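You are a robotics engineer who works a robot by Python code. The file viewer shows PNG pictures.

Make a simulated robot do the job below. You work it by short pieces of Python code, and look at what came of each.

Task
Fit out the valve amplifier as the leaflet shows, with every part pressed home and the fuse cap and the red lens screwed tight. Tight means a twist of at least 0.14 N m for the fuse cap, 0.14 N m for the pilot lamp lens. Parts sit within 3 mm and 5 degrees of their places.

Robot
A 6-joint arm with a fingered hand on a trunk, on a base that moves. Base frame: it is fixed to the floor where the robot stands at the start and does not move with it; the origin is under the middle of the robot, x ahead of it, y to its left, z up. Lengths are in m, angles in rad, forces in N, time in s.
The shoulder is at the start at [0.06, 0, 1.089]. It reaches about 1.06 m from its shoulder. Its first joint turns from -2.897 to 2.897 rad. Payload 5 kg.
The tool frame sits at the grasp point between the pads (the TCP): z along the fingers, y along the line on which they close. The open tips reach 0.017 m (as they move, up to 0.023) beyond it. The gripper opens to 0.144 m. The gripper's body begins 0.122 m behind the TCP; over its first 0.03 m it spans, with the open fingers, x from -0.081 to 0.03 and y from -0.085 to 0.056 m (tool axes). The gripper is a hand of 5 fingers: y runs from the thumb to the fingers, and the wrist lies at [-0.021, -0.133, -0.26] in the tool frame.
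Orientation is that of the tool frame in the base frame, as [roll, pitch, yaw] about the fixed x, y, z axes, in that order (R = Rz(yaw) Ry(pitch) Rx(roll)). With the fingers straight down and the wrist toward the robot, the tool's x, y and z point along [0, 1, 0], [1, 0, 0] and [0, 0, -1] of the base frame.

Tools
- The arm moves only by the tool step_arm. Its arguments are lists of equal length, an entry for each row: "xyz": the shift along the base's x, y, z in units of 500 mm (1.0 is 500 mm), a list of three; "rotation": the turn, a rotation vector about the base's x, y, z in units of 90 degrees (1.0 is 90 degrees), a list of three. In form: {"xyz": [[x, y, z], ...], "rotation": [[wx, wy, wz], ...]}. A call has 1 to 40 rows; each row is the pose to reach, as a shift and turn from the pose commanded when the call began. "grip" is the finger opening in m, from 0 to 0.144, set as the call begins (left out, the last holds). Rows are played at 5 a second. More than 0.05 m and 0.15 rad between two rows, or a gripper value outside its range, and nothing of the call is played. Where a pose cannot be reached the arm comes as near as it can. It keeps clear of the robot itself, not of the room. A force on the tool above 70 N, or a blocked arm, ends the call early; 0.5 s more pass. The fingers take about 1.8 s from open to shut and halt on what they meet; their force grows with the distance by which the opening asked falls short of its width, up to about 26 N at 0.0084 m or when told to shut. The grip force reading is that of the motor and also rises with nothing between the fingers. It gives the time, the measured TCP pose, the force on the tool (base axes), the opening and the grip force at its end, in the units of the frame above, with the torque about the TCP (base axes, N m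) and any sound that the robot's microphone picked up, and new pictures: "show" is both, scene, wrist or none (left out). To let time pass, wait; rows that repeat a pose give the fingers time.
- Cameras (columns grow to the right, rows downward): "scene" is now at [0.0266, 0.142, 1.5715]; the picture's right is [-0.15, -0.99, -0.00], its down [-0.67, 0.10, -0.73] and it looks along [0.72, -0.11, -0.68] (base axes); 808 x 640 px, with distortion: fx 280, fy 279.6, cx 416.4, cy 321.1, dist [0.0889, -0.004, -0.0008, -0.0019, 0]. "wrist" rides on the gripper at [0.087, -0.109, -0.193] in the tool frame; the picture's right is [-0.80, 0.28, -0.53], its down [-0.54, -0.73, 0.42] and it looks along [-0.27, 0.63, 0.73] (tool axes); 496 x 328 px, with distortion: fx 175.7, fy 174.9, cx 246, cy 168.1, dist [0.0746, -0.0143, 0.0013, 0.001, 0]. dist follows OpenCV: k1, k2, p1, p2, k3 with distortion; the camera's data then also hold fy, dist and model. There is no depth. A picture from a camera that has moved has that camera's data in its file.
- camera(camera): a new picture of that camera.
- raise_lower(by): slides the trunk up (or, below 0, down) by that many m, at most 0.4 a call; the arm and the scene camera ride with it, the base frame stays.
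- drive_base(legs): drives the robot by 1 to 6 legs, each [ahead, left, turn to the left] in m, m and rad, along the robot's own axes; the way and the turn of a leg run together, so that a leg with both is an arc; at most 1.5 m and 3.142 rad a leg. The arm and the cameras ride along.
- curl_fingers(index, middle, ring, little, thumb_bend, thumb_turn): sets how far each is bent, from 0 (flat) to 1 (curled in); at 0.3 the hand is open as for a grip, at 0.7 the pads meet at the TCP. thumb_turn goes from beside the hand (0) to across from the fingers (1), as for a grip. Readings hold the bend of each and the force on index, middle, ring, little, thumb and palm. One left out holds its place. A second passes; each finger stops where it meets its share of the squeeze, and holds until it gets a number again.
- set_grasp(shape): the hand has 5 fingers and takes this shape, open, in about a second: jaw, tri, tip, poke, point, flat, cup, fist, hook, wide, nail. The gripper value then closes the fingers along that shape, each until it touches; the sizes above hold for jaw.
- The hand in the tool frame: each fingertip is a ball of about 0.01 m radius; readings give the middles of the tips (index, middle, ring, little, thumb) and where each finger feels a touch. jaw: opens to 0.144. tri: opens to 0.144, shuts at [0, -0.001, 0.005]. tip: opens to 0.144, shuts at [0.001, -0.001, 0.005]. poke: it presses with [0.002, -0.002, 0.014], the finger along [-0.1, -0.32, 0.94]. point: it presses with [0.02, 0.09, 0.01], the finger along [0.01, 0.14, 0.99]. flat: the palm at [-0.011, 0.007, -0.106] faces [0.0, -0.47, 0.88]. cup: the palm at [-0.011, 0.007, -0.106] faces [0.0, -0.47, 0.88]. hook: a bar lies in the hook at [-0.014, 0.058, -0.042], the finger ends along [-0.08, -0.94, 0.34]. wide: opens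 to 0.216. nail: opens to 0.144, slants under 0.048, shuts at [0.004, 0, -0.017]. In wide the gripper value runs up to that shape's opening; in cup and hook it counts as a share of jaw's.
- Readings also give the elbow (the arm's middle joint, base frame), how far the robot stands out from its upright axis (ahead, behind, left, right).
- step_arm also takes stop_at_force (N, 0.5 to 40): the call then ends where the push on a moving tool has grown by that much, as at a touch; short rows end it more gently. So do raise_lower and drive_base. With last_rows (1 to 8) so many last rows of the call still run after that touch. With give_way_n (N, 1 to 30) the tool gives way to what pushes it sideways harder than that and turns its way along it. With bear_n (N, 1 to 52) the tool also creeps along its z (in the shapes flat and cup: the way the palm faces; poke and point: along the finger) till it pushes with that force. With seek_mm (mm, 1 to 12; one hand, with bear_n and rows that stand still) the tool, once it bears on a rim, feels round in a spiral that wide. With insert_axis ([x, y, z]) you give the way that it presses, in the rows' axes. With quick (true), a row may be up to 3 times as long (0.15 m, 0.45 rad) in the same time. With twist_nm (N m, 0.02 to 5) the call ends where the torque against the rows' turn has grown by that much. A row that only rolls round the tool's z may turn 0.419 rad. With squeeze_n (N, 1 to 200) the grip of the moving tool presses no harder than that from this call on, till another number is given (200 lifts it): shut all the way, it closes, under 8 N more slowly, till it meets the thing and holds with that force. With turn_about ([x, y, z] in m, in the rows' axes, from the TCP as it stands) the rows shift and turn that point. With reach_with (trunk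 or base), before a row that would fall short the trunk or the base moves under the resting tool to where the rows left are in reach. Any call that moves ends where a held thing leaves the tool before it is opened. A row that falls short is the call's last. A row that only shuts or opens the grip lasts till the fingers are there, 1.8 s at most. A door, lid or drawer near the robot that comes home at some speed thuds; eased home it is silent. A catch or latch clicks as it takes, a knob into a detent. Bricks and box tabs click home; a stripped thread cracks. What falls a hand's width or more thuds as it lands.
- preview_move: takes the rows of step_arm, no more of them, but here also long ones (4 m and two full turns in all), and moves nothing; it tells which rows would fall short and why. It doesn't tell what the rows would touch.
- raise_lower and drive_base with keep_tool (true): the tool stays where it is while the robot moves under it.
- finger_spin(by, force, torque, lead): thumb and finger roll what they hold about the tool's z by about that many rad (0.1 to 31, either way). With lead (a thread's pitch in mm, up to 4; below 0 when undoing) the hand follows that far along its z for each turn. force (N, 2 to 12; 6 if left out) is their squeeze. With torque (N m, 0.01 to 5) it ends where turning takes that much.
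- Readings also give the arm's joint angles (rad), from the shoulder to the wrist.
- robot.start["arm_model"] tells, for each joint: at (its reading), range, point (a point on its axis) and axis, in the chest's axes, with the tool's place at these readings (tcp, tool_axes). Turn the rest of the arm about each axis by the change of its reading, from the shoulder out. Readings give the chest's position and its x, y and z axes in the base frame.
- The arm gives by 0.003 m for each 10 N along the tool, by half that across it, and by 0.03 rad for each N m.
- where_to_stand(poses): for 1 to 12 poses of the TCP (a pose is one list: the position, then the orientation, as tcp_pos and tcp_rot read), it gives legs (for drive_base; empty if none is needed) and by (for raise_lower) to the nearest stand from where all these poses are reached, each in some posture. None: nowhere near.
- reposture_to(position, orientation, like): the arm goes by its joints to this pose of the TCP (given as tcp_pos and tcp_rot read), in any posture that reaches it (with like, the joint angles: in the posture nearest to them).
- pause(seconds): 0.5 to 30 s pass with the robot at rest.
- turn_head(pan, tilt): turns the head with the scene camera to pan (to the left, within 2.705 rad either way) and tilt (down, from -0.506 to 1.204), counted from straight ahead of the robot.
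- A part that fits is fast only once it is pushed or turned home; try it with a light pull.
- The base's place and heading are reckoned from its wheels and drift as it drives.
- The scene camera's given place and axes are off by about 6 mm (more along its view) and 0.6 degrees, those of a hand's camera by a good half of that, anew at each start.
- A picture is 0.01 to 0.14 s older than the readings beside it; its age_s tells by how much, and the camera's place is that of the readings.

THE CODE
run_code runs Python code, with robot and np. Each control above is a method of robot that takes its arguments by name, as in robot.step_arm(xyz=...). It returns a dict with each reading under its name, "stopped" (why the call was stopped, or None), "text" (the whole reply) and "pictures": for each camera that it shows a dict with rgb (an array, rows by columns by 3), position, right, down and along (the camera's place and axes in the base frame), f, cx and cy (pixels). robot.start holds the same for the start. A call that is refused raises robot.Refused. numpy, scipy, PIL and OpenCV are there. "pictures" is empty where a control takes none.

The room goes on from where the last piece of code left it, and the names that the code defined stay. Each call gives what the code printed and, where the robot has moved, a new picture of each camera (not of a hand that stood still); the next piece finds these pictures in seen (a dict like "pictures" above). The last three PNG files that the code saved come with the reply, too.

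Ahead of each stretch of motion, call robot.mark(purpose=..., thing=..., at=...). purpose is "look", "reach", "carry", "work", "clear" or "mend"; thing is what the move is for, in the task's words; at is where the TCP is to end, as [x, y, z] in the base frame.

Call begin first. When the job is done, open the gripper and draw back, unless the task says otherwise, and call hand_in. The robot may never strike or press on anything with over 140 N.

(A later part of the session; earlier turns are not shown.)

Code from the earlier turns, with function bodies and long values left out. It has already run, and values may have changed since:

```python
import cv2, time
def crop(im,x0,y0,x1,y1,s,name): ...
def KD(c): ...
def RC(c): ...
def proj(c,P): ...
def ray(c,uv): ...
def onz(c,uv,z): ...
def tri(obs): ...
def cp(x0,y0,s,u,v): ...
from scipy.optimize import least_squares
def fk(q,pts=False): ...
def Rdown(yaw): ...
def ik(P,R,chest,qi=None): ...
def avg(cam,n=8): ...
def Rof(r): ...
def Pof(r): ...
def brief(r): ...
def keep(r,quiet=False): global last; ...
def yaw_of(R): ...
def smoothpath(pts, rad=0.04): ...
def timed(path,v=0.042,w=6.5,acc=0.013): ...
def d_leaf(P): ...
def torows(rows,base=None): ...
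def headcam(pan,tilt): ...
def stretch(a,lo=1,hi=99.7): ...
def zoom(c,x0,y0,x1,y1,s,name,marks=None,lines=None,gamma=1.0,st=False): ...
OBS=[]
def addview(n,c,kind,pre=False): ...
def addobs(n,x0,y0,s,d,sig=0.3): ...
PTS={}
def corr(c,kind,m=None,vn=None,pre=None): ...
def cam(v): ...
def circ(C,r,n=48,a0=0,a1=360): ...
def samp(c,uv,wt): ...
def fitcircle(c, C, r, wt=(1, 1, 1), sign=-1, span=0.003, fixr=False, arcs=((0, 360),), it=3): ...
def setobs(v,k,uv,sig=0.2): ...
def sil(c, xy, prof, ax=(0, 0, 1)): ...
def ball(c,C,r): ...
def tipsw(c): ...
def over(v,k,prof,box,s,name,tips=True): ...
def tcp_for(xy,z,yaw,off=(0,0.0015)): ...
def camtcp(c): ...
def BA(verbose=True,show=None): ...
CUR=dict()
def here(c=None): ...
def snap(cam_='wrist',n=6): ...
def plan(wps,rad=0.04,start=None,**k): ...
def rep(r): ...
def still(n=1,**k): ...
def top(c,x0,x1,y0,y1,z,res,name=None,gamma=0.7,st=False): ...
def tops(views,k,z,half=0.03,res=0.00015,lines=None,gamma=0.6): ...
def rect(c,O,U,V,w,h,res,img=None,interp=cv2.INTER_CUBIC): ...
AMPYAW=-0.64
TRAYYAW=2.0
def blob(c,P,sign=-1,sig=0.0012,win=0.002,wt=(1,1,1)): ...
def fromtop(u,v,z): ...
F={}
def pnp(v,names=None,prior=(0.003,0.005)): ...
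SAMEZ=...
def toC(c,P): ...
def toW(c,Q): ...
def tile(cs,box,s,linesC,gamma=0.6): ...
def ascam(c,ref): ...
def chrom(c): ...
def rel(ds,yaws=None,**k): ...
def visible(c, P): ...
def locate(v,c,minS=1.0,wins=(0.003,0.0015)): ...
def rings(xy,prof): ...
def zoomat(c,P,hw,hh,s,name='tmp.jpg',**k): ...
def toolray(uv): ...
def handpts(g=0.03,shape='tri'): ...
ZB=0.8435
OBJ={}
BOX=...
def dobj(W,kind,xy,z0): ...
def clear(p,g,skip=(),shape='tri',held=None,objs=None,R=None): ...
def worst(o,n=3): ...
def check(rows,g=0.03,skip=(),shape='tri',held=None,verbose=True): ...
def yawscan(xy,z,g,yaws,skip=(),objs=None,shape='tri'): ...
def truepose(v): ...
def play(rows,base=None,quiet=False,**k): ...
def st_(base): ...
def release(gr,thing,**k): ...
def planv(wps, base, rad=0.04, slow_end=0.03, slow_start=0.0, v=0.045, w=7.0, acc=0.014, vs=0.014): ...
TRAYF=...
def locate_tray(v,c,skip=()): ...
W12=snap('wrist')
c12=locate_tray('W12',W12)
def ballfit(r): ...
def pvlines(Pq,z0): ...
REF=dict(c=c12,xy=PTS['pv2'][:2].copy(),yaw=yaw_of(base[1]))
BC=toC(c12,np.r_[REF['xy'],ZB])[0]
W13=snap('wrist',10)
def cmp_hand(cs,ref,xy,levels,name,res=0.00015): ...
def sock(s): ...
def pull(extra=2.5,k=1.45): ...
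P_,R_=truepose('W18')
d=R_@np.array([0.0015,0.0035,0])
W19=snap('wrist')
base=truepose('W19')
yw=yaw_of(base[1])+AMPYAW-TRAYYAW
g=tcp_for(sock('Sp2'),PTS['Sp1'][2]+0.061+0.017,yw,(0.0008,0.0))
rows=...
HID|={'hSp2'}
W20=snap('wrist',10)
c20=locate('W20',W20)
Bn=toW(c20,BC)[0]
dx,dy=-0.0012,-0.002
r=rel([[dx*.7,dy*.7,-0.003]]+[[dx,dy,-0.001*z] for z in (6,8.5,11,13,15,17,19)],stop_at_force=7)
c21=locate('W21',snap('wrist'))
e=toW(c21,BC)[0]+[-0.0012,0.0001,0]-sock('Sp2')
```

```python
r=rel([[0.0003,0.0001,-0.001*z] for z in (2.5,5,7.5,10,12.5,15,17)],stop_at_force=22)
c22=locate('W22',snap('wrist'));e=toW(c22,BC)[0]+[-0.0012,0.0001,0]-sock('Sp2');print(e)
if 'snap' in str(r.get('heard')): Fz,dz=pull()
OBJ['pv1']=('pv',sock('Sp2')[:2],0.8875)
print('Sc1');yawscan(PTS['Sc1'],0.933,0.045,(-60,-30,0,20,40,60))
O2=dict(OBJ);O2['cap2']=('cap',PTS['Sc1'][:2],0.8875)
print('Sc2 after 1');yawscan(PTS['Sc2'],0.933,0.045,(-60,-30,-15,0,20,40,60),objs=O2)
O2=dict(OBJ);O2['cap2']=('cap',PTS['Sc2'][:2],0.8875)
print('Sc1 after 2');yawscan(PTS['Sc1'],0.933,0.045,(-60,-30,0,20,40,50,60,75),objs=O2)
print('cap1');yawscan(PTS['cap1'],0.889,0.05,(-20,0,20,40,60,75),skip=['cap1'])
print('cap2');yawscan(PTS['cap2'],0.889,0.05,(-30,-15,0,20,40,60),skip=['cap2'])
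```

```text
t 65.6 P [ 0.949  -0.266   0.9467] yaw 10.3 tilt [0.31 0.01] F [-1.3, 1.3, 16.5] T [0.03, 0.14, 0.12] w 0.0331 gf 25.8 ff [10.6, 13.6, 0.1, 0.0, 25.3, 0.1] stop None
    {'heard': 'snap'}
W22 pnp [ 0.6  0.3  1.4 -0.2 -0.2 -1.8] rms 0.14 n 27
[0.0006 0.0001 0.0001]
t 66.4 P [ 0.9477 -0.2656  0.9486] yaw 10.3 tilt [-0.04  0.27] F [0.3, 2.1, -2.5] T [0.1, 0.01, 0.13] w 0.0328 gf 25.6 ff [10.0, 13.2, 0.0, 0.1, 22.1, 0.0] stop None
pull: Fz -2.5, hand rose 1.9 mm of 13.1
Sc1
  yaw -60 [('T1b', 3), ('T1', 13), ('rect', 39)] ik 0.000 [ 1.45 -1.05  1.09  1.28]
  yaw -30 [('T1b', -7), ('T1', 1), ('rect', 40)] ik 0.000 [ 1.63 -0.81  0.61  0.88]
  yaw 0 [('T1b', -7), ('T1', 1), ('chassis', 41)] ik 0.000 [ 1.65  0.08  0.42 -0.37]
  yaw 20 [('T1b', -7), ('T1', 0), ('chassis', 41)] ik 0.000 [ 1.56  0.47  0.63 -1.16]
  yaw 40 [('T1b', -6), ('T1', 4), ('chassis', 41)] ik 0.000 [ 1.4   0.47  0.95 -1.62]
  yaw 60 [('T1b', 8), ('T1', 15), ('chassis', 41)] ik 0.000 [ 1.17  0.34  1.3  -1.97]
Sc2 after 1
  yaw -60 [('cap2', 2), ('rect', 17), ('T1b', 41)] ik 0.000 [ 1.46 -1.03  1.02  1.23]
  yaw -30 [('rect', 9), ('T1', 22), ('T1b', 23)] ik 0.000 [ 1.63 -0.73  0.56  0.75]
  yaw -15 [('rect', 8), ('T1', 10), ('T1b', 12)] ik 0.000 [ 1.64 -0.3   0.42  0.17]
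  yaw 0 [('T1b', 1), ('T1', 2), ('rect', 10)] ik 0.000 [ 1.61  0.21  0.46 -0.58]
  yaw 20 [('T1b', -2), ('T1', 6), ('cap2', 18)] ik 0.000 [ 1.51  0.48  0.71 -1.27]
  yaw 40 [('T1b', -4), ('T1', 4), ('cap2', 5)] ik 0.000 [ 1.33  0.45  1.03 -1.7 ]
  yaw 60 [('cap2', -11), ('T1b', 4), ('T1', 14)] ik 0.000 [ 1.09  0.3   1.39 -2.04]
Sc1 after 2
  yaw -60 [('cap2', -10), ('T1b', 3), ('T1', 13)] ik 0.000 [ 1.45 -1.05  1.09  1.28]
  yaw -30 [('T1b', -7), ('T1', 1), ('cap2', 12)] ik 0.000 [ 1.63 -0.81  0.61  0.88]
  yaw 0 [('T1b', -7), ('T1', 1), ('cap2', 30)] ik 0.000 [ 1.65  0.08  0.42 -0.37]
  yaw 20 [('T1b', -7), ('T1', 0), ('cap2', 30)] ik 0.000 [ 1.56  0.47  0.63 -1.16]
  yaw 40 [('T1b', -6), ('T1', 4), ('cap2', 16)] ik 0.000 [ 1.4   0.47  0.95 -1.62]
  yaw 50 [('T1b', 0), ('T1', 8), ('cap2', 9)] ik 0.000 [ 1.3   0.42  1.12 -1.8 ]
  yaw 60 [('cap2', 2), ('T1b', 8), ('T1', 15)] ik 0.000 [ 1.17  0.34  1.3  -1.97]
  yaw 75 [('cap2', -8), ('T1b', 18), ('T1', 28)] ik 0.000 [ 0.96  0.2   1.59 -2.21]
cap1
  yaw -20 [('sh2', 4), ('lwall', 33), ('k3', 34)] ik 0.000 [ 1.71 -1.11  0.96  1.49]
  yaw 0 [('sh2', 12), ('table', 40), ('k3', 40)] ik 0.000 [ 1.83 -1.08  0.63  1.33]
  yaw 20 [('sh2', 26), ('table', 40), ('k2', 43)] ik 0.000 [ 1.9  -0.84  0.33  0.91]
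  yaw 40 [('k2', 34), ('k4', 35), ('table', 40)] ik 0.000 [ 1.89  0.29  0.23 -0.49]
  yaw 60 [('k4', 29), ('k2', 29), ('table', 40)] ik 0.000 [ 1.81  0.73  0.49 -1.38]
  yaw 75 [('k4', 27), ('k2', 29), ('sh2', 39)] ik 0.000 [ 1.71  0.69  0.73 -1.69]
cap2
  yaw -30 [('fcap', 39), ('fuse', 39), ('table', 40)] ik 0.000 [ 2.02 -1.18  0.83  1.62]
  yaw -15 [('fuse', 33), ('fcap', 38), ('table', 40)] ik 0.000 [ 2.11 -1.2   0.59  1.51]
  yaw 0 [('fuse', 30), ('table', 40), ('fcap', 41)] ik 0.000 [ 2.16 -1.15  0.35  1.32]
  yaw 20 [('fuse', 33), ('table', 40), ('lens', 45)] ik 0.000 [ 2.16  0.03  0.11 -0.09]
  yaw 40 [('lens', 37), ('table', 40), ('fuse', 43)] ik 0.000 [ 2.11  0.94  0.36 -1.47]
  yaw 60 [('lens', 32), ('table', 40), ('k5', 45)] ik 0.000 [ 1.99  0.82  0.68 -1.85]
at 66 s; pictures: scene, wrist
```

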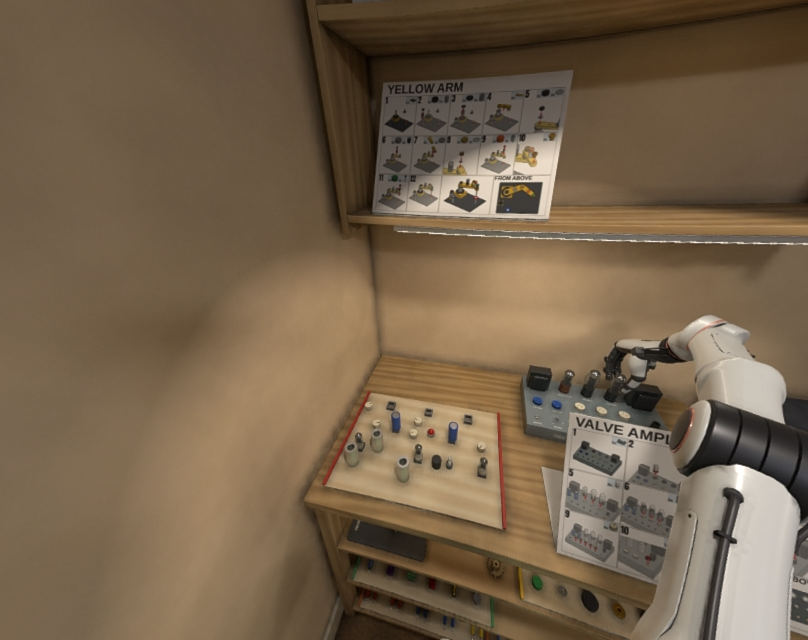

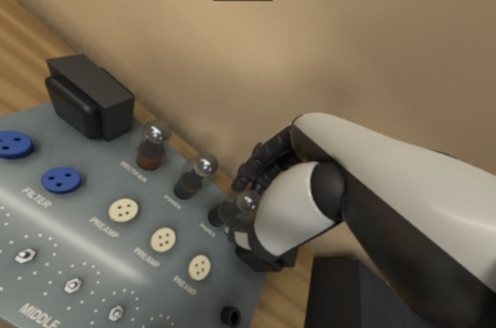

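```python
r=release(0.054,'second black-based valve')
c23=locate('W23',snap('wrist'))
# add the scale dots of the other knobs
def ringfit(kk):
    Pp=np.array([PTS[n] for n in F if n.startswith('d%d_'%kk) and n in PTS]);s=least_squares(lambda x:np.hypot(*(Pp[:,:2]-x[:2]).T)-x[2],[*Pp[:,:2].mean(0),0.017]);return np.r_[s.x[:2],Pp[:,2].mean()],s.x[2],len(Pp)
K1,r1,_=ringfit(1);K2,r2,_=ringfit(2);print(K1,r1,K2,r2)
for kk in range(1,6):
    for i in range(11):
        n='d%d_%d'%(kk,i)
        if n in PTS: continue
        a=np.radians(135-27*i+AMPYAW);P_=K1+(K2-K1)*(kk-1)+r1*np.array([np.cos(a),np.sin(a),0]);Bs=[]
        for vv in ('W13','W14','W15','W17','W20','W21','W22','W23'):
            B,sc=blob(cam(vv),P_,1,win=0.002)
            if B is not None and sc>1 and visible(cam(vv),P_): Bs.append(B);setobs(vv,n,proj(cam(vv),B)[0],0.15)
        if Bs:
            PTS[n]=np.mean(Bs,0);F[n]=PTS[n]
            if n not in SAMEZ[-4]: SAMEZ[-4].append(n)
OBS[:]=[o for o in OBS if o[0] not in('W8','W9','W10','W15','W16','W21','W22')]
t_=time.time();BA(show=['S','k','cap','sv','sh','f','lens','T']);print(time.time()-t_)
for kk in range(1,6): print(kk,ringfit(kk))
def boxlines(lo,hi):
    x0,y0,z0=lo;x1,y1,z1=hi;return [np.array([(x0,y0,z),(x1,y0,z),(x1,y1,z),(x0,y1,z),(x0,y0,z)]) for z in(0.877,z1)]+[np.array([(x,y,0.877),(x,y,z1)]) for x in(x0,x1) for y in(y0,y1)]
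zoom(cam('W20'),30,55,150,165,9,'a.png',lines=boxlines(*BOX['T1'])+boxlines(*BOX['T1b']),gamma=0.6)
zoom(cam('W13'),240,235,340,315,9,'b.png',lines=boxlines(*BOX['T2'])+boxlines(*BOX['T2b']),gamma=0.6)
```

```text
t 68.1 P [ 0.9481 -0.2652  0.95  ] yaw 10.1 tilt [0.05 0.12] F [0.15, 0.64, -1.0] T [-0.04, 0.01, 0.0] w 0.0548 gf 0.0 ff [0.0, 0.0, 0.0, 0.0, 0.0, 0.1] stop None
W23 pnp [ 0.9 -1.1  0.3 -1.8 -0.4 -1.2] rms 0.12 n 28
[ 0.8107 -0.0886  0.8766] 0.017511804323637827 [ 0.8103 -0.1367  0.8767] 0.01755292964161524
w [0.0045 0.0012 0.0024 0.0002 0.0013 0.0002] sd [0.0018 0.0015 0.0019 0.0019 0.0018 0.0013]
s [ 0.0005  0.0021 -0.008   0.0028 -0.0016  0.0005] pre [ 0.0004  0.0002 -0.0018]
W18 rms 0.04 vn [ 0.7  0.1 -0.2  0.6  0.2  0.5] []
W19 rms 0.03 vn [-0.8 -0.4  0.3 -0.2  0.4 -0.4] []
W20 rms 0.05 vn [ 0.9 -0.   0.2  0.   0.   0.4] []
W23 rms 0.05 vn [ 0.1 -0.7  0.  -0.5 -0.8 -0.8] []
Sb [ 0.9497 -0.1322  0.8874] [1.5 1.6 2.6]
Sc1 [ 0.8705 -0.0418  0.8877] [1.4 1.4 2.4]
Sc2 [ 0.8698 -0.0973  0.8877] [1.4 1.4 2.4]
Sp1 [ 0.9475 -0.1977  0.8874] [1.5 1.6 2.6]
Sp2 [ 0.9477 -0.2631  0.8874] [1.5 1.7 2.6]
Ss1 [ 0.8794 -0.1636  0.8882] [1.4 1.5 2.4]
Ss2 [ 0.8787 -0.2215  0.8882] [1.4 1.5 2.4]
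Ss3 [ 0.878  -0.2793  0.8882] [1.4 1.6 2.4]
T1a [ 0.9683 -0.0167  0.9476] [1.5 1.5 2.5]
T1b [ 0.9687 -0.0797  0.9477] [1.5 1.5 2.5]
T1c [ 0.9318 -0.0786  0.9476] [1.5 1.5 2.5]
cap1 [0.6868 0.3832 0.9008] [1.4 1.5 2.4]
cap2 [0.6921 0.208  0.9008] [1.3 1.4 2.4]
fcap [0.6063 0.2411 0.8597] [1.6 1.4 2.9]
fuse [0.6127 0.2057 0.8677] [1.4 1.4 2.6]
k1 [0.7476 0.5013 0.849 ] [1.5 1.6 2.4]
k2 [0.6853 0.4486 0.849 ] [1.4 1.5 2.4]
k3 [0.7261 0.3225 0.8492] [1.4 1.4 2.4]
k4 [0.6793 0.3256 0.8491] [1.3 1.4 2.4]
k5 [0.6865 0.1225 0.849 ] [1.3 1.4 2.4]
lens [0.697  0.2748 0.8456] [1.5 1.5 2.9]
sh1 [0.5609 0.4691 0.8981] [1.5 1.5 2.4]
sh2 [0.6156 0.4165 0.8981] [1.4 1.5 2.4]
sh3 [0.5548 0.3205 0.898 ] [1.4 1.4 2.4]
sv1 [0.6039 0.4676 0.8876] [1.7 1.8 2.6]
sv2 [0.6092 0.2928 0.8876] [1.7 1.5 2.6]
sv3 [0.6146 0.1186 0.8876] [1.5 1.4 2.6]
2.691810369491577
1 (array([ 0.8106, -0.0888,  0.8766]), np.float64(0.01753426045432972), 11)
2 (array([ 0.81  , -0.1369,  0.8766]), np.float64(0.017543924927140946), 11)
3 (array([ 0.8095, -0.1849,  0.8766]), np.float64(0.017557263502584176), 11)
4 (array([ 0.8089, -0.233 ,  0.8766]), np.float64(0.01755660594734725), 9)
5 (array([ 0.8071, -0.2817,  0.8766]), np.float64(0.0188146911188064), 4)
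at 68 s; pictures: scene, wrist, a.png, b.png
```

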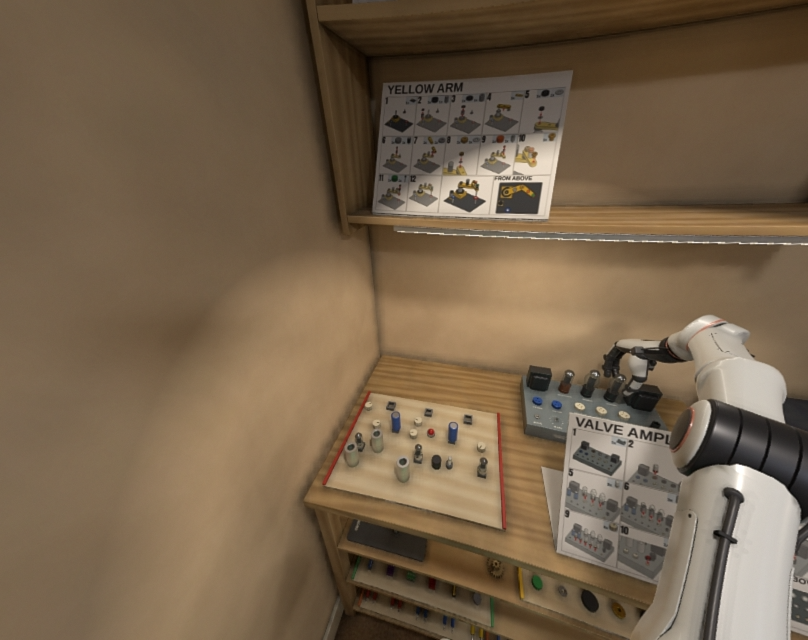

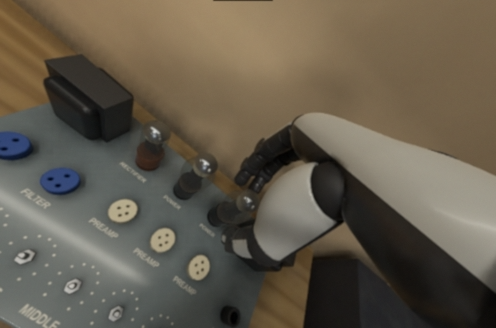

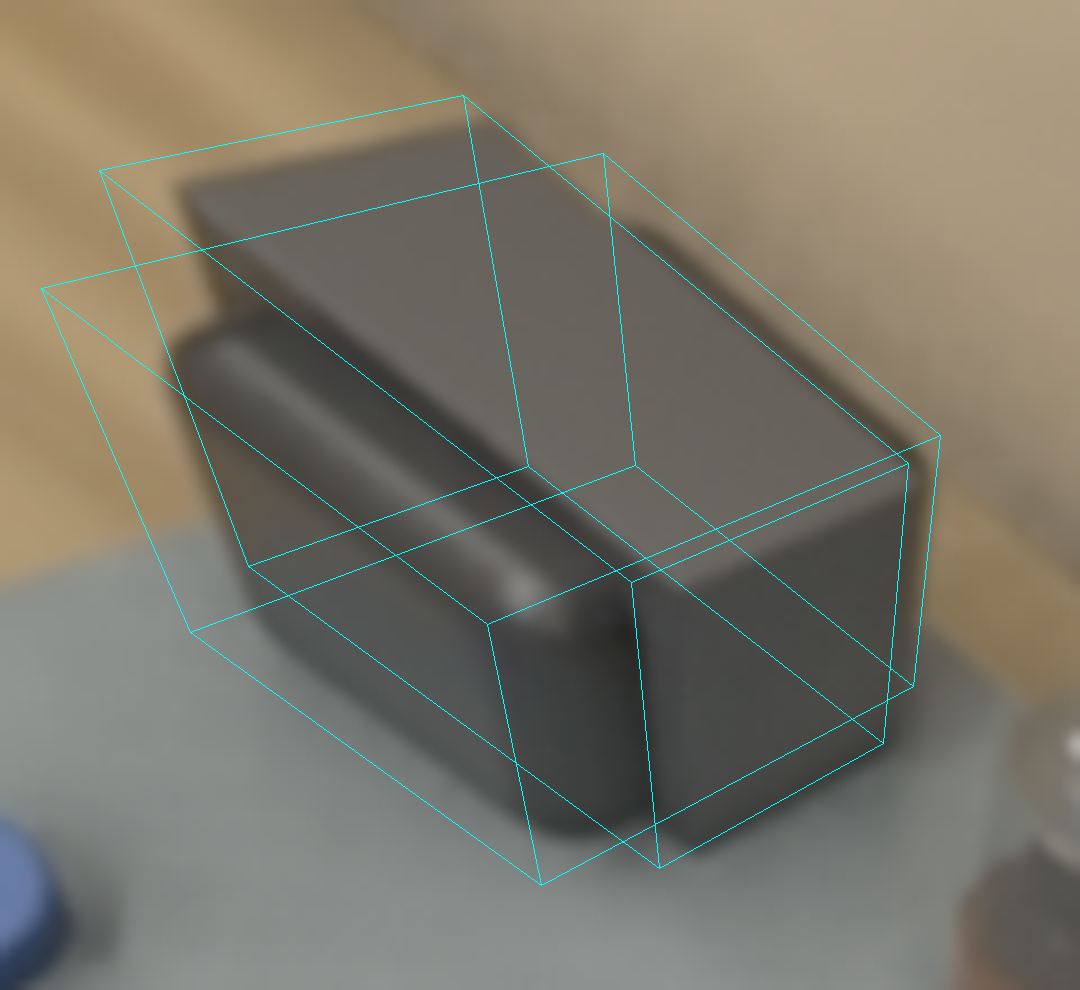

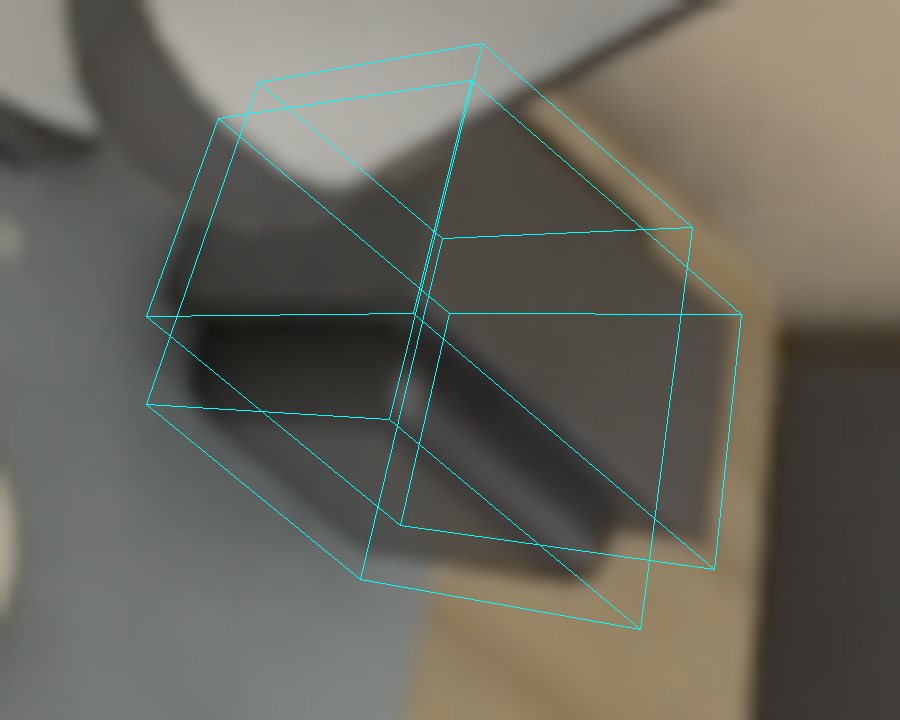

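```python
AMPYAW=-0.68
for k in OBJ:
    if k not in('rect','pv1','pv2'): OBJ[k]=(OBJ[k][0],PTS[k][:2].copy(),OBJ[k][2])
def go(rows,base,gr,minc=0.004,skip=(),held=None,shape='tri',n0=0,ignore=('chassis','table'),**k):
    best={}
    Q=check(rows[n0:],gr,skip,shape,held)
    m=min(v for p in rows[n0:] for kk,v in clear(p,gr,skip,shape,held).items() if kk not in ignore)
    assert m>minc,('too close',m)
    assert np.abs(np.diff(Q[1:],axis=0)).max()<0.45
    return play(rows,base,**k)
base=truepose('W23')
g=tcp_for(PTS['cap1'],0.893,65,(0,0.001))
rows=planv([np.r_[base[0][:2],1.035,10],(0.86,-0.05,1.035,25),np.r_[g[:2],0.99,65],g],base,rad=[0.04,0.1,0.05])
robot.mark(purpose='reach',thing='first capacitor',at=g[:3].tolist())
r=go(rows,base,0.054)
W24=snap('wrist');c=locate_tray('W24',W24,skip=['cap1'])
C,rr,e=fitcircle(c,PTS['cap1'],0.0106,(1,.5,0));print(C,rr,e)
P_,R_=truepose('W24');print('true',P_,'part in tool',R_.T@(np.r_[C[:2],P_[2]]-P_))
zoom(c,0,60,330,328,4,'a.png',marks=[PTS[k] for k in TRAYF],gamma=0.75)
def caplines(Pq,z0): return [circ([Pq[0],Pq[1],z0+z],r_) for z,r_ in((0,.0135),(0.0573,.0135),(0.0573,.0106))]
zoomat(c,C-[0,0,0.025],45,40,11,'b.png',lines=caplines(C,ZB),st=True);
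```

```text
rows 23 ikerr 0.0000 [('pv1', 9, 0), ('bwall', 12, 0), ('cap1', 14, 21), ('T2', 29, 0), ('pv2', 30, 0)] min|q6| 0.58 dq [0.07 0.12 0.   0.17 0.07 0.08 0.06] qend [-0.49  0.48  0.    1.78  0.72  0.58 -1.49]
t 73.7 P [0.686  0.3816 0.8923] yaw 65.0 tilt [-0.12  0.21] F [0.7, 0.7, 0.8] T [-0.03, -0.02, -0.03] w 0.0549 gf 0.2 ff [0.0, 0.1, 0.0, 0.0, 0.0, 0.0] stop None
   aim [ 0.6864  0.3823  0.893  65.    ] err [-0.4 -0.6 -0.7]
W24 pnp [-0.9 -0.2 -0.6 -0.2  0.1  0.2] rms 0.03 n 1 ['k2']
[0.6861 0.3828 0.9008] 0.010432264451602394 8.837728228137161e-05
true [0.685  0.3814 0.8917] part in tool [-0.0003  0.0017  0.    ]
at 74 s; pictures: scene, wrist, a.png, b.png
```

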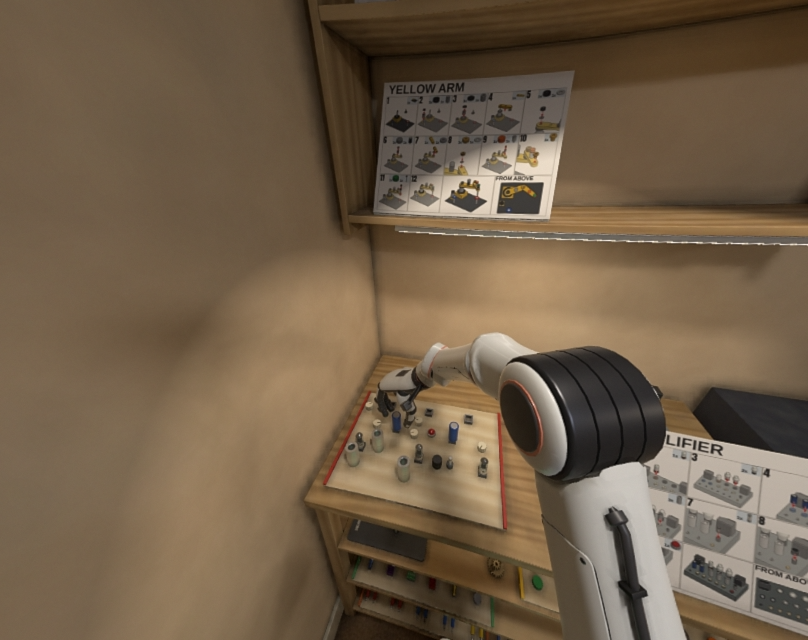

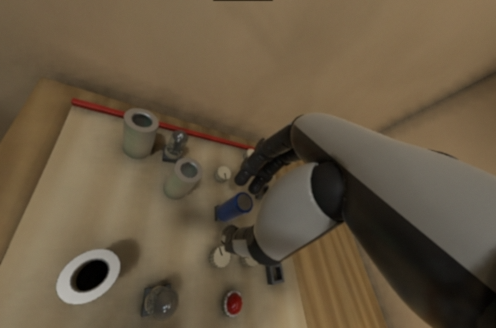

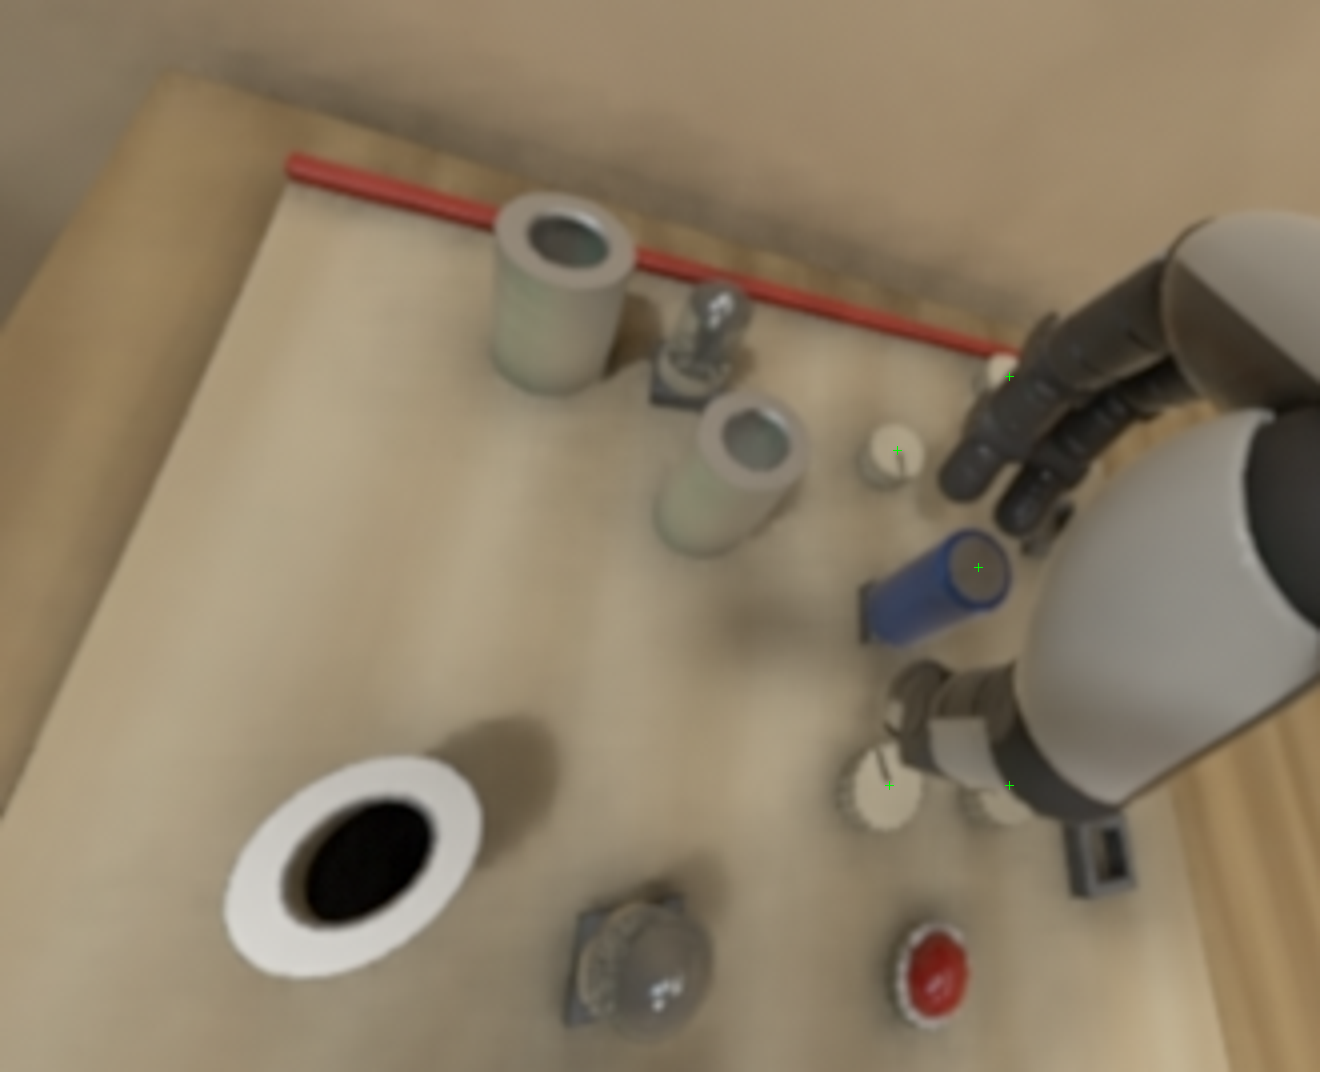

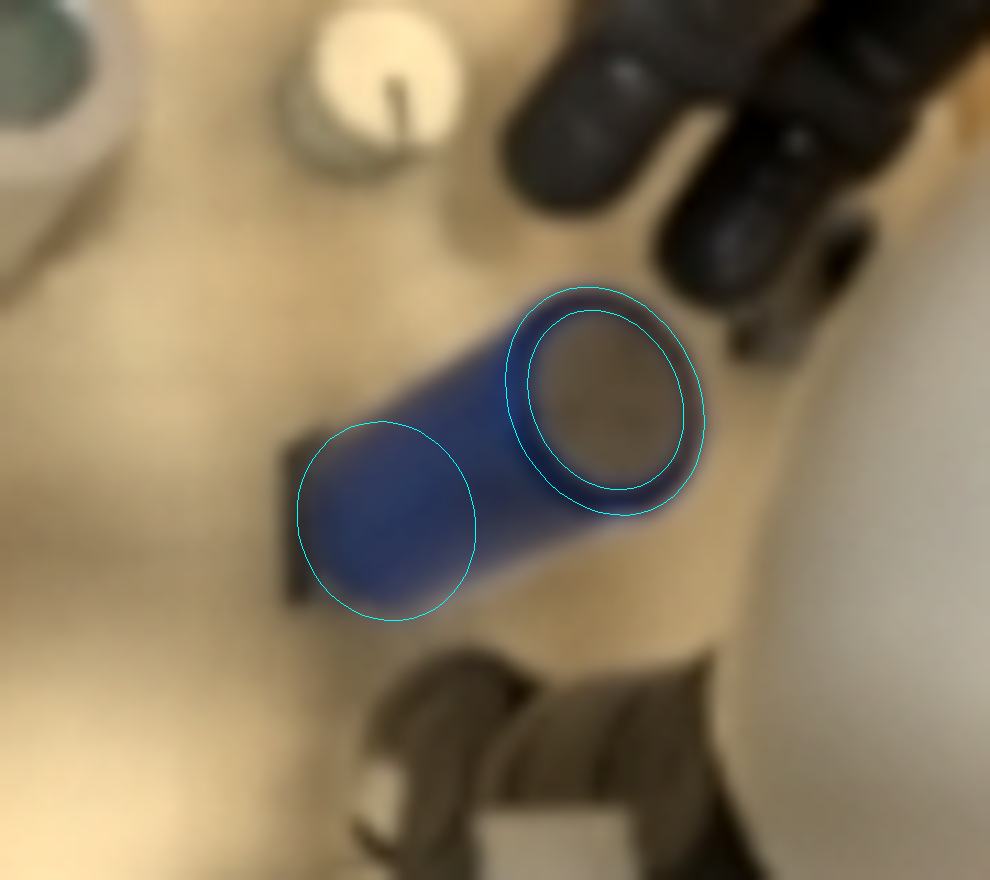

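```python
for k in('sh1','sh2','sh3'):
    print(k,[ (np.round(x[0]-PTS[k],4).tolist(),round(x[1],4),round(x[2],5)) for x in [fitcircle(cam(v),PTS[k],0.011,(1,0,0.5),sign=1) for v in('W2','W24')]])
d=R_@np.array([-0.0006,0.0012,0]);d[2]=0
r=rel([d]*8,grip=0.0);print(r['fingertips'],ballfit(r))
for k in('sh1','sh2','sh3'): TRAYF[k]=(0.0107,(-1,0,-0.5))
W25=snap('wrist');c25=locate_tray('W25',W25,skip=['cap1'])
base=truepose('W25');xy=PTS['cap1'][:2].copy();offT=base[1].T@(np.r_[xy,ZB]-base[0]);print(offT,yaw_of(base[1]))
cmp_hand([W25],c25,xy,[(ZB,.0135),(0.9008,.0135)],'a.png',res=0.0001)
```

```text
sh1 [([0.0, -0.0009, 0.0], np.float64(0.009), np.float64(0.00017)), ([-0.0003, -0.0013, 0.0], np.float64(0.009), np.float64(0.00024))]
sh2 [([0.0001, -0.0005, 0.0], np.float64(0.0091), np.float64(0.0003)), ([-0.0005, -0.0005, 0.0], np.float64(0.0097), np.float64(0.00018))]
sh3 [([0.0002, -0.0, 0.0], np.float64(0.0094), np.float64(0.00015)), ([-0.0005, 0.0001, 0.0], np.float64(0.0098), np.float64(8e-05))]
t 75.8 P [0.6871 0.3823 0.8923] yaw 65.0 tilt [-0.05  0.1 ] F [0.19, -0.09, 0.14] T [0.01, 0.0, 0.02] w 0.0189 gf 18.3 ff [7.1, 9.9, 0.0, 0.0, 17.2, 0.0] stop None
[[0.0121, 0.0159, 0.0059], [-0.013, 0.0176, 0.0064], [-0.035, -0.0097, -0.0831], [-0.0511, -0.0115, -0.0918], [0.0012, -0.0229, 0.0044]] [-0.0017 -0.0012  0.0219]
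W25 pnp [-1.1  0.  -0.5 -0.1  0.2  0.3] rms 0.03 n 1 ['k2']
[-0.0004  0.0011  0.0484] 65.04023529885632
at 76 s; pictures: scene, wrist, a.png
```

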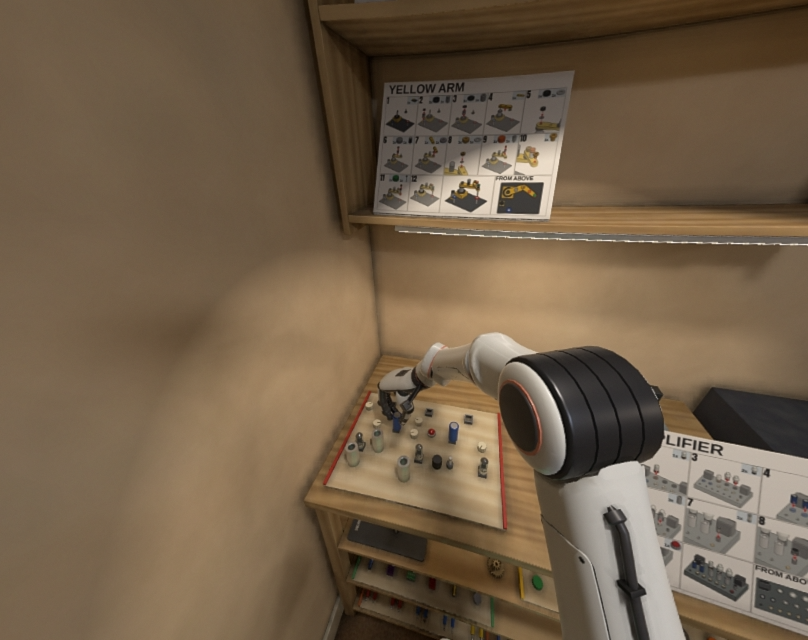

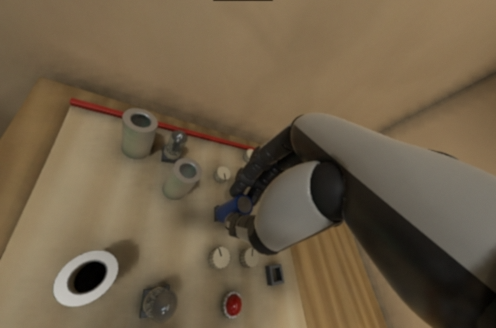

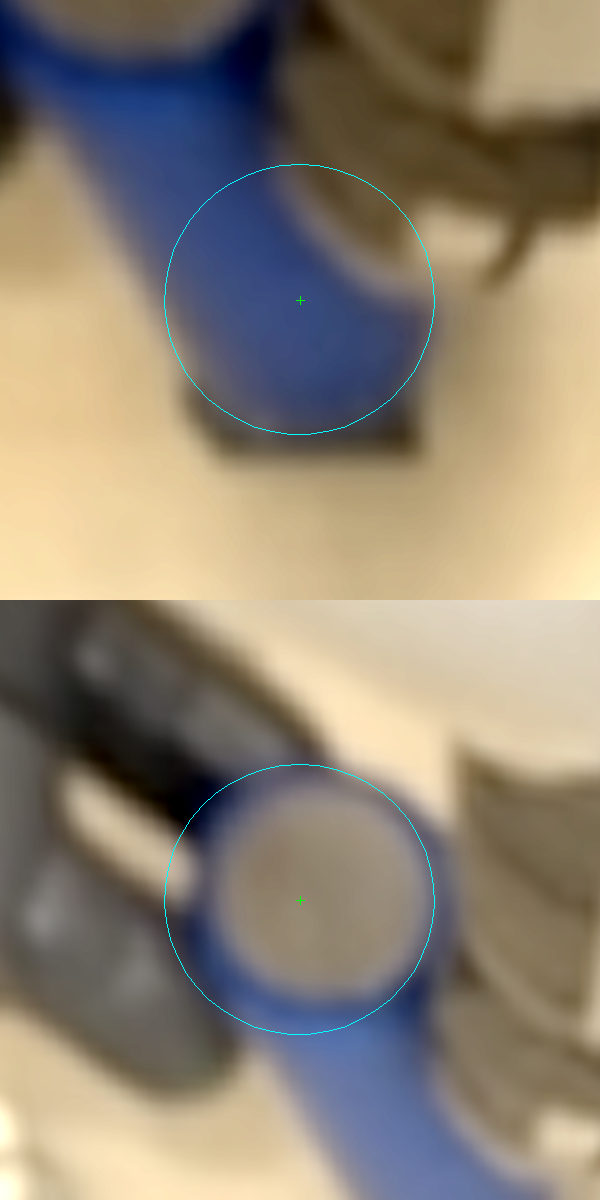

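```python
REFc=dict(c=c25,xy=xy.copy(),yaw=yaw_of(base[1]))
yw=REFc['yaw']+AMPYAW-TRAYYAW
g=tcp_for(PTS['Sc1'],PTS['Sc1'][2]+offT[2]+0.018,yw,(-0.001,0.0003))
rows=planv([np.r_[base[0][:2],0.985,65],(0.85,0.03,0.99,yw),np.r_[g[:2],0.988,yw],g],base,rad=[0.045,0.05,0.022],slow_start=0.012,slow_end=0.015)
del OBJ['cap1']
robot.mark(purpose='carry',thing='first capacitor',at=g[:3].tolist())
r=go(rows,base,0.022,held=('cap',0.058),n0=2,grip=0.0);print(r['fingertips'],ballfit(r))
HID|={'hSc1'}
W26=snap('wrist',10);c26=locate('W26',W26)
cmp_hand([W25,W26],c25,xy,[(ZB,.0135),(0.9008,.0135)],'a.png',res=0.0001)
S10=snap('scene');zoom(S10,515,365,575,420,16,'c.png',st=True)
```

```text
rows 15 ikerr 0.0000 [('chassis', 9, 14), ('T1b', 19, 14), ('T1', 27, 14), ('table', 44, 0), ('sh2', 45, 0)] min|q6| 0.58 dq [0.08 0.08 0.   0.1  0.16 0.08 0.13] qend [ 0.26  0.78  0.    1.12  0.3   1.39 -2.  ]
t 80.3 P [ 0.8713 -0.0414  0.9536] yaw 62.7 tilt [-0.27 -0.27] F [0.5, -0.6, -0.7] T [-0.05, 0.01, -0.01] w 0.0162 gf 18.0 ff [7.8, 11.1, 0.1, 0.1, 17.4, 0.1] stop None
   aim [ 0.8695 -0.0416  0.954  62.3602] err [ 1.8  0.2 -0.5]
[[0.0124, 0.016, 0.0057], [-0.0127, 0.0172, 0.0064], [-0.0364, -0.0052, -0.0936], [-0.0528, -0.0079, -0.0998], [-0.0003, -0.0225, 0.0042]] [-0.001  -0.0009  0.0216]
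W26 pnp [-0.4  0.9  0.6  1.   0.8  0.1] rms 0.10 n 27
at 80 s; pictures: scene, wrist, a.png, c.png
```

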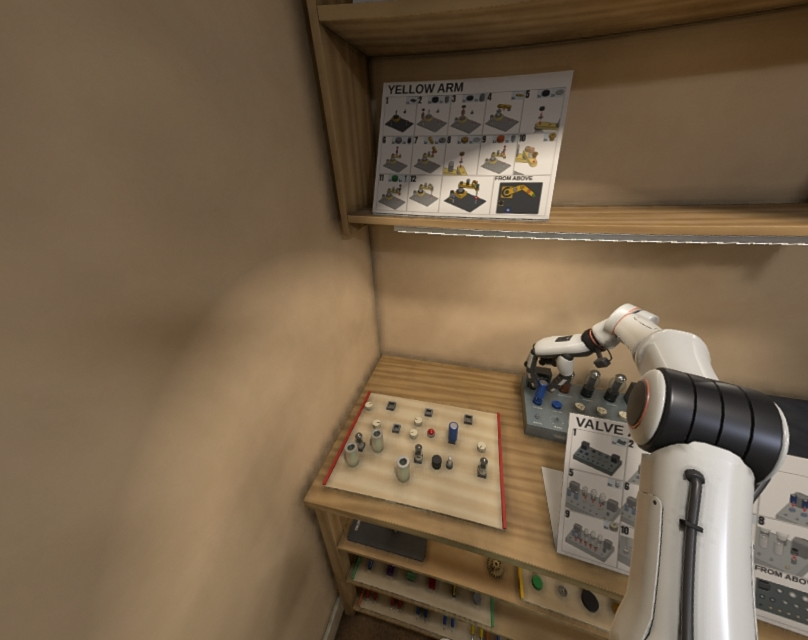

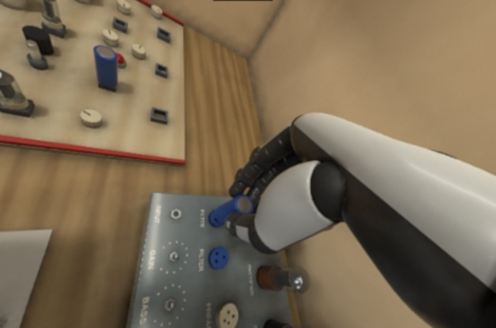

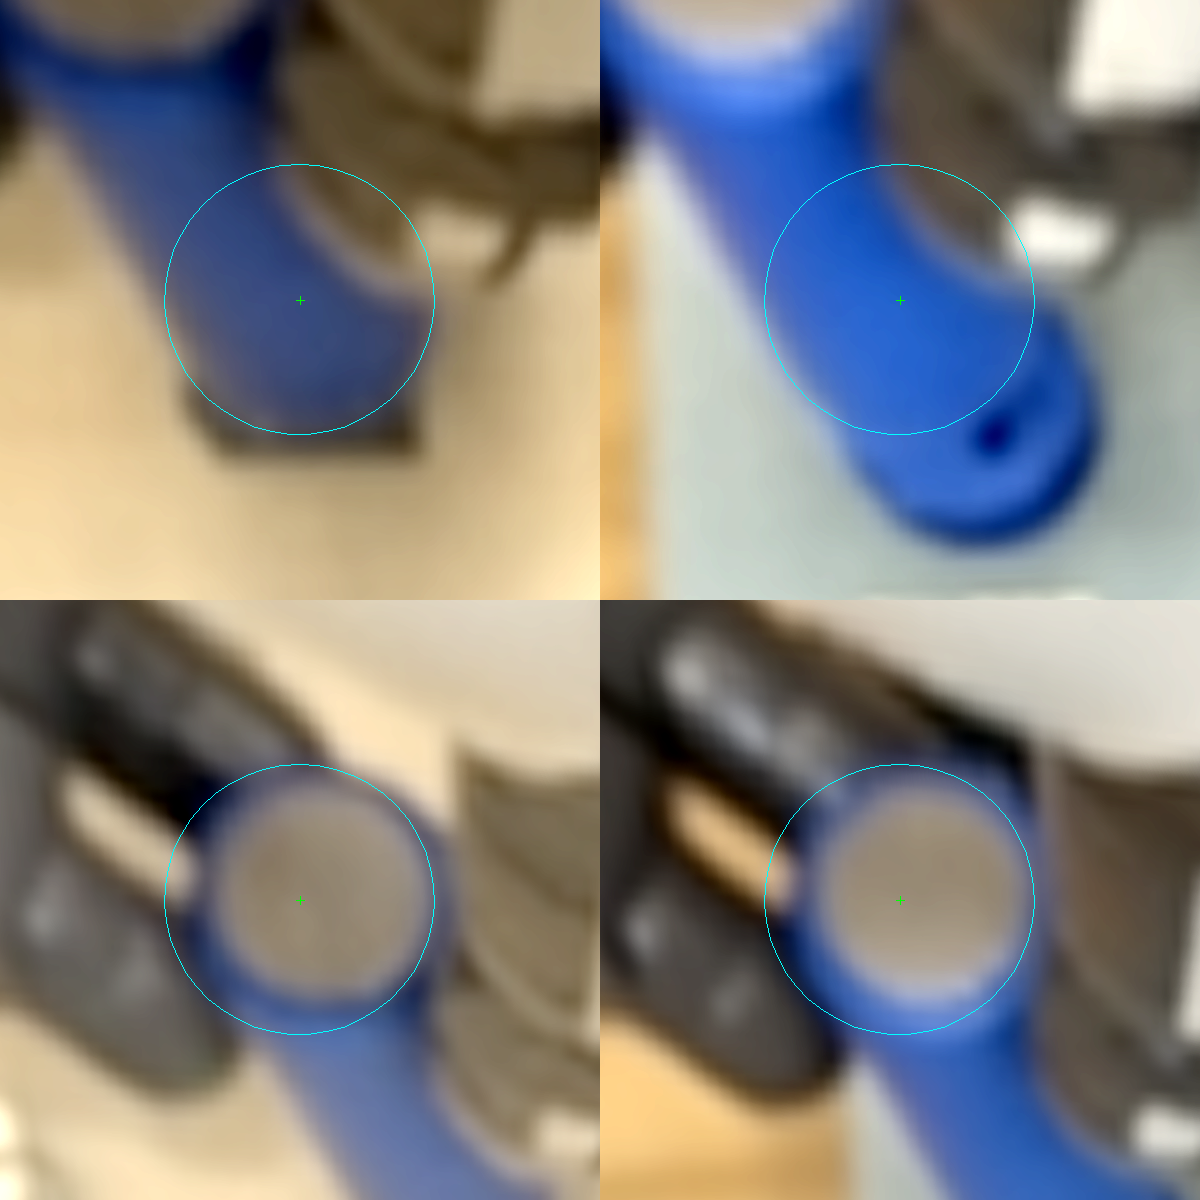

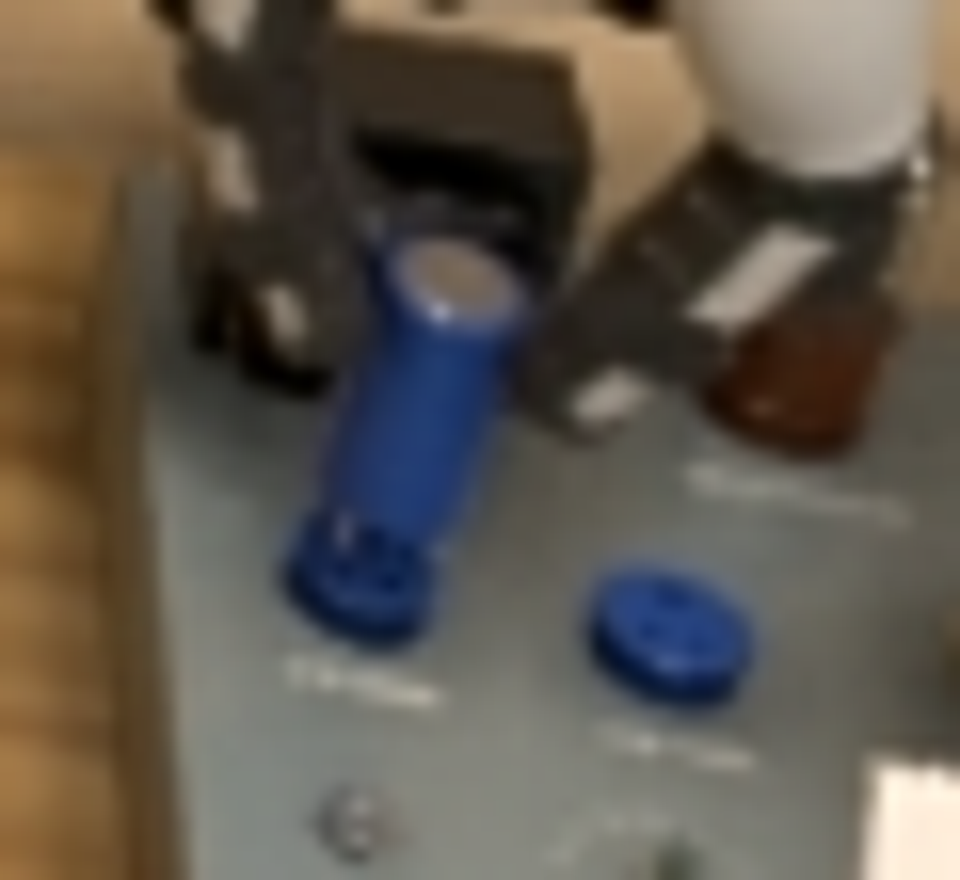

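```python
def axis_now(c,ref,bot,topp):
    B=toW(c,toC(ref,bot))[0];T=toW(c,toC(ref,topp))[0];a=(T-B)/np.linalg.norm(T-B);return B,a
def insert(B,a,S,zs,dyaw=0.0,pin=0.008,stop=7,frac=(0.6,),**k):
    # B bottom centre, a its axis (up), S the socket's centre
    rv=np.cross(a,[0,0,1.])+[0,0,np.radians(dyaw)];Q=B-a*pin;d=S-Q;print('shift',np.round(d*1000,1),'turn',np.round(np.degrees(rv),2))
    fr=list(frac)+[1]*(len(zs)-len(frac));P_=TP[0]
    xyz=[[d[0]*f/0.5,d[1]*f/0.5,-z*0.001/0.5] for f,z in zip(fr,zs)];rot=[(rv*f/(np.pi/2)).tolist() for f in fr]
    r=keep(robot.step_arm(xyz=xyz,rotation=rot,turn_about=(Q-P_).tolist(),stop_at_force=stop,**k),True);here();rep(r);return r
bot=np.r_[xy+[0.0003,-0.0001],ZB];topp=np.r_[xy+[0.001,-0.0022],0.9008]
B,a=axis_now(c26,c25,bot,topp);TP=truepose('W26');print(B,a)
for s in('Sc1','Sc2'):
    v=[fitcircle(cam(vv),PTS[s],0.0135,(-1,0,1)) for vv in('W5','W6','W13')];print(s,[(x[0][:2],round(x[1],4)) for x in v],PTS[s],np.mean([PTS['h%s_%d'%(s,i)] for i in range(3)],0))
```

```text
[ 0.8718 -0.0401  0.9058] [ 0.0154 -0.0318  0.9994]
Sc1 [(array([ 0.8709, -0.0414]), np.float64(0.0138)), (array([ 0.8708, -0.0417]), np.float64(0.0141)), (array([ 0.8709, -0.0418]), np.float64(0.0141))] [ 0.8705 -0.0418  0.8877] [ 0.8699 -0.0408  0.8879]
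Sc2 [(array([ 0.8704, -0.097 ]), np.float64(0.014)), (array([ 0.8702, -0.0974]), np.float64(0.0139)), (array([ 0.8704, -0.0976]), np.float64(0.014))] [ 0.8698 -0.0973  0.8877] [ 0.8692 -0.0968  0.8879]
at 80 s; pictures: none, as the robot has not moved
```

```python
SC1=np.array([0.8708,-0.0417,0.8878]);SC2=np.array([0.8702,-0.0974,0.8878])
robot.mark(purpose='work',thing='first capacitor',at=[0.870,-0.042,0.936])
r=insert(B,a,SC1,(2.5,5,7.5,10,12,14,16,18),dyaw=-0.3)
W27=snap('wrist');c27=locate('W27',W27);B,a=axis_now(c27,c25,bot,topp);print(B-SC1,a)
cmp_hand([W26,W27],c25,xy,[(ZB,.0135),(0.9008,.0135)],'a.png',res=0.00015)
S10=snap('scene');zoom(S10,515,365,575,420,12,'c.png',st=True)
```

```text
shift [ -0.8  -1.9 -10. ] turn [-1.82 -0.88 -0.3 ]
t 82.2 P [ 0.8693 -0.0419  0.9473] yaw 62.1 tilt [ 0.76 -1.97] F [0.0, 0.4, 0.4] T [0.0, 0.01, 0.01] w 0.0168 gf 26.2 ff [12.2, 12.9, 0.0, 0.0, 24.1, 0.0] stop stopped in row 7: the force on the tool changed by as much as was asked; the commanded pose now lies on the row's line, as far along as the tool got
    {'stopped in row 7': "the force on the tool changed by as much as was asked; the commanded pose now lies on the row's line, as far along as the tool got"}
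W27 pnp [-0.5  0.7 -1.2  0.9  0.2  2. ] rms 0.10 n 29
[-0.0002 -0.0004  0.0099] [-0.0037 -0.002   1.    ]
at 82 s; pictures: scene, wrist, a.png, c.png
```

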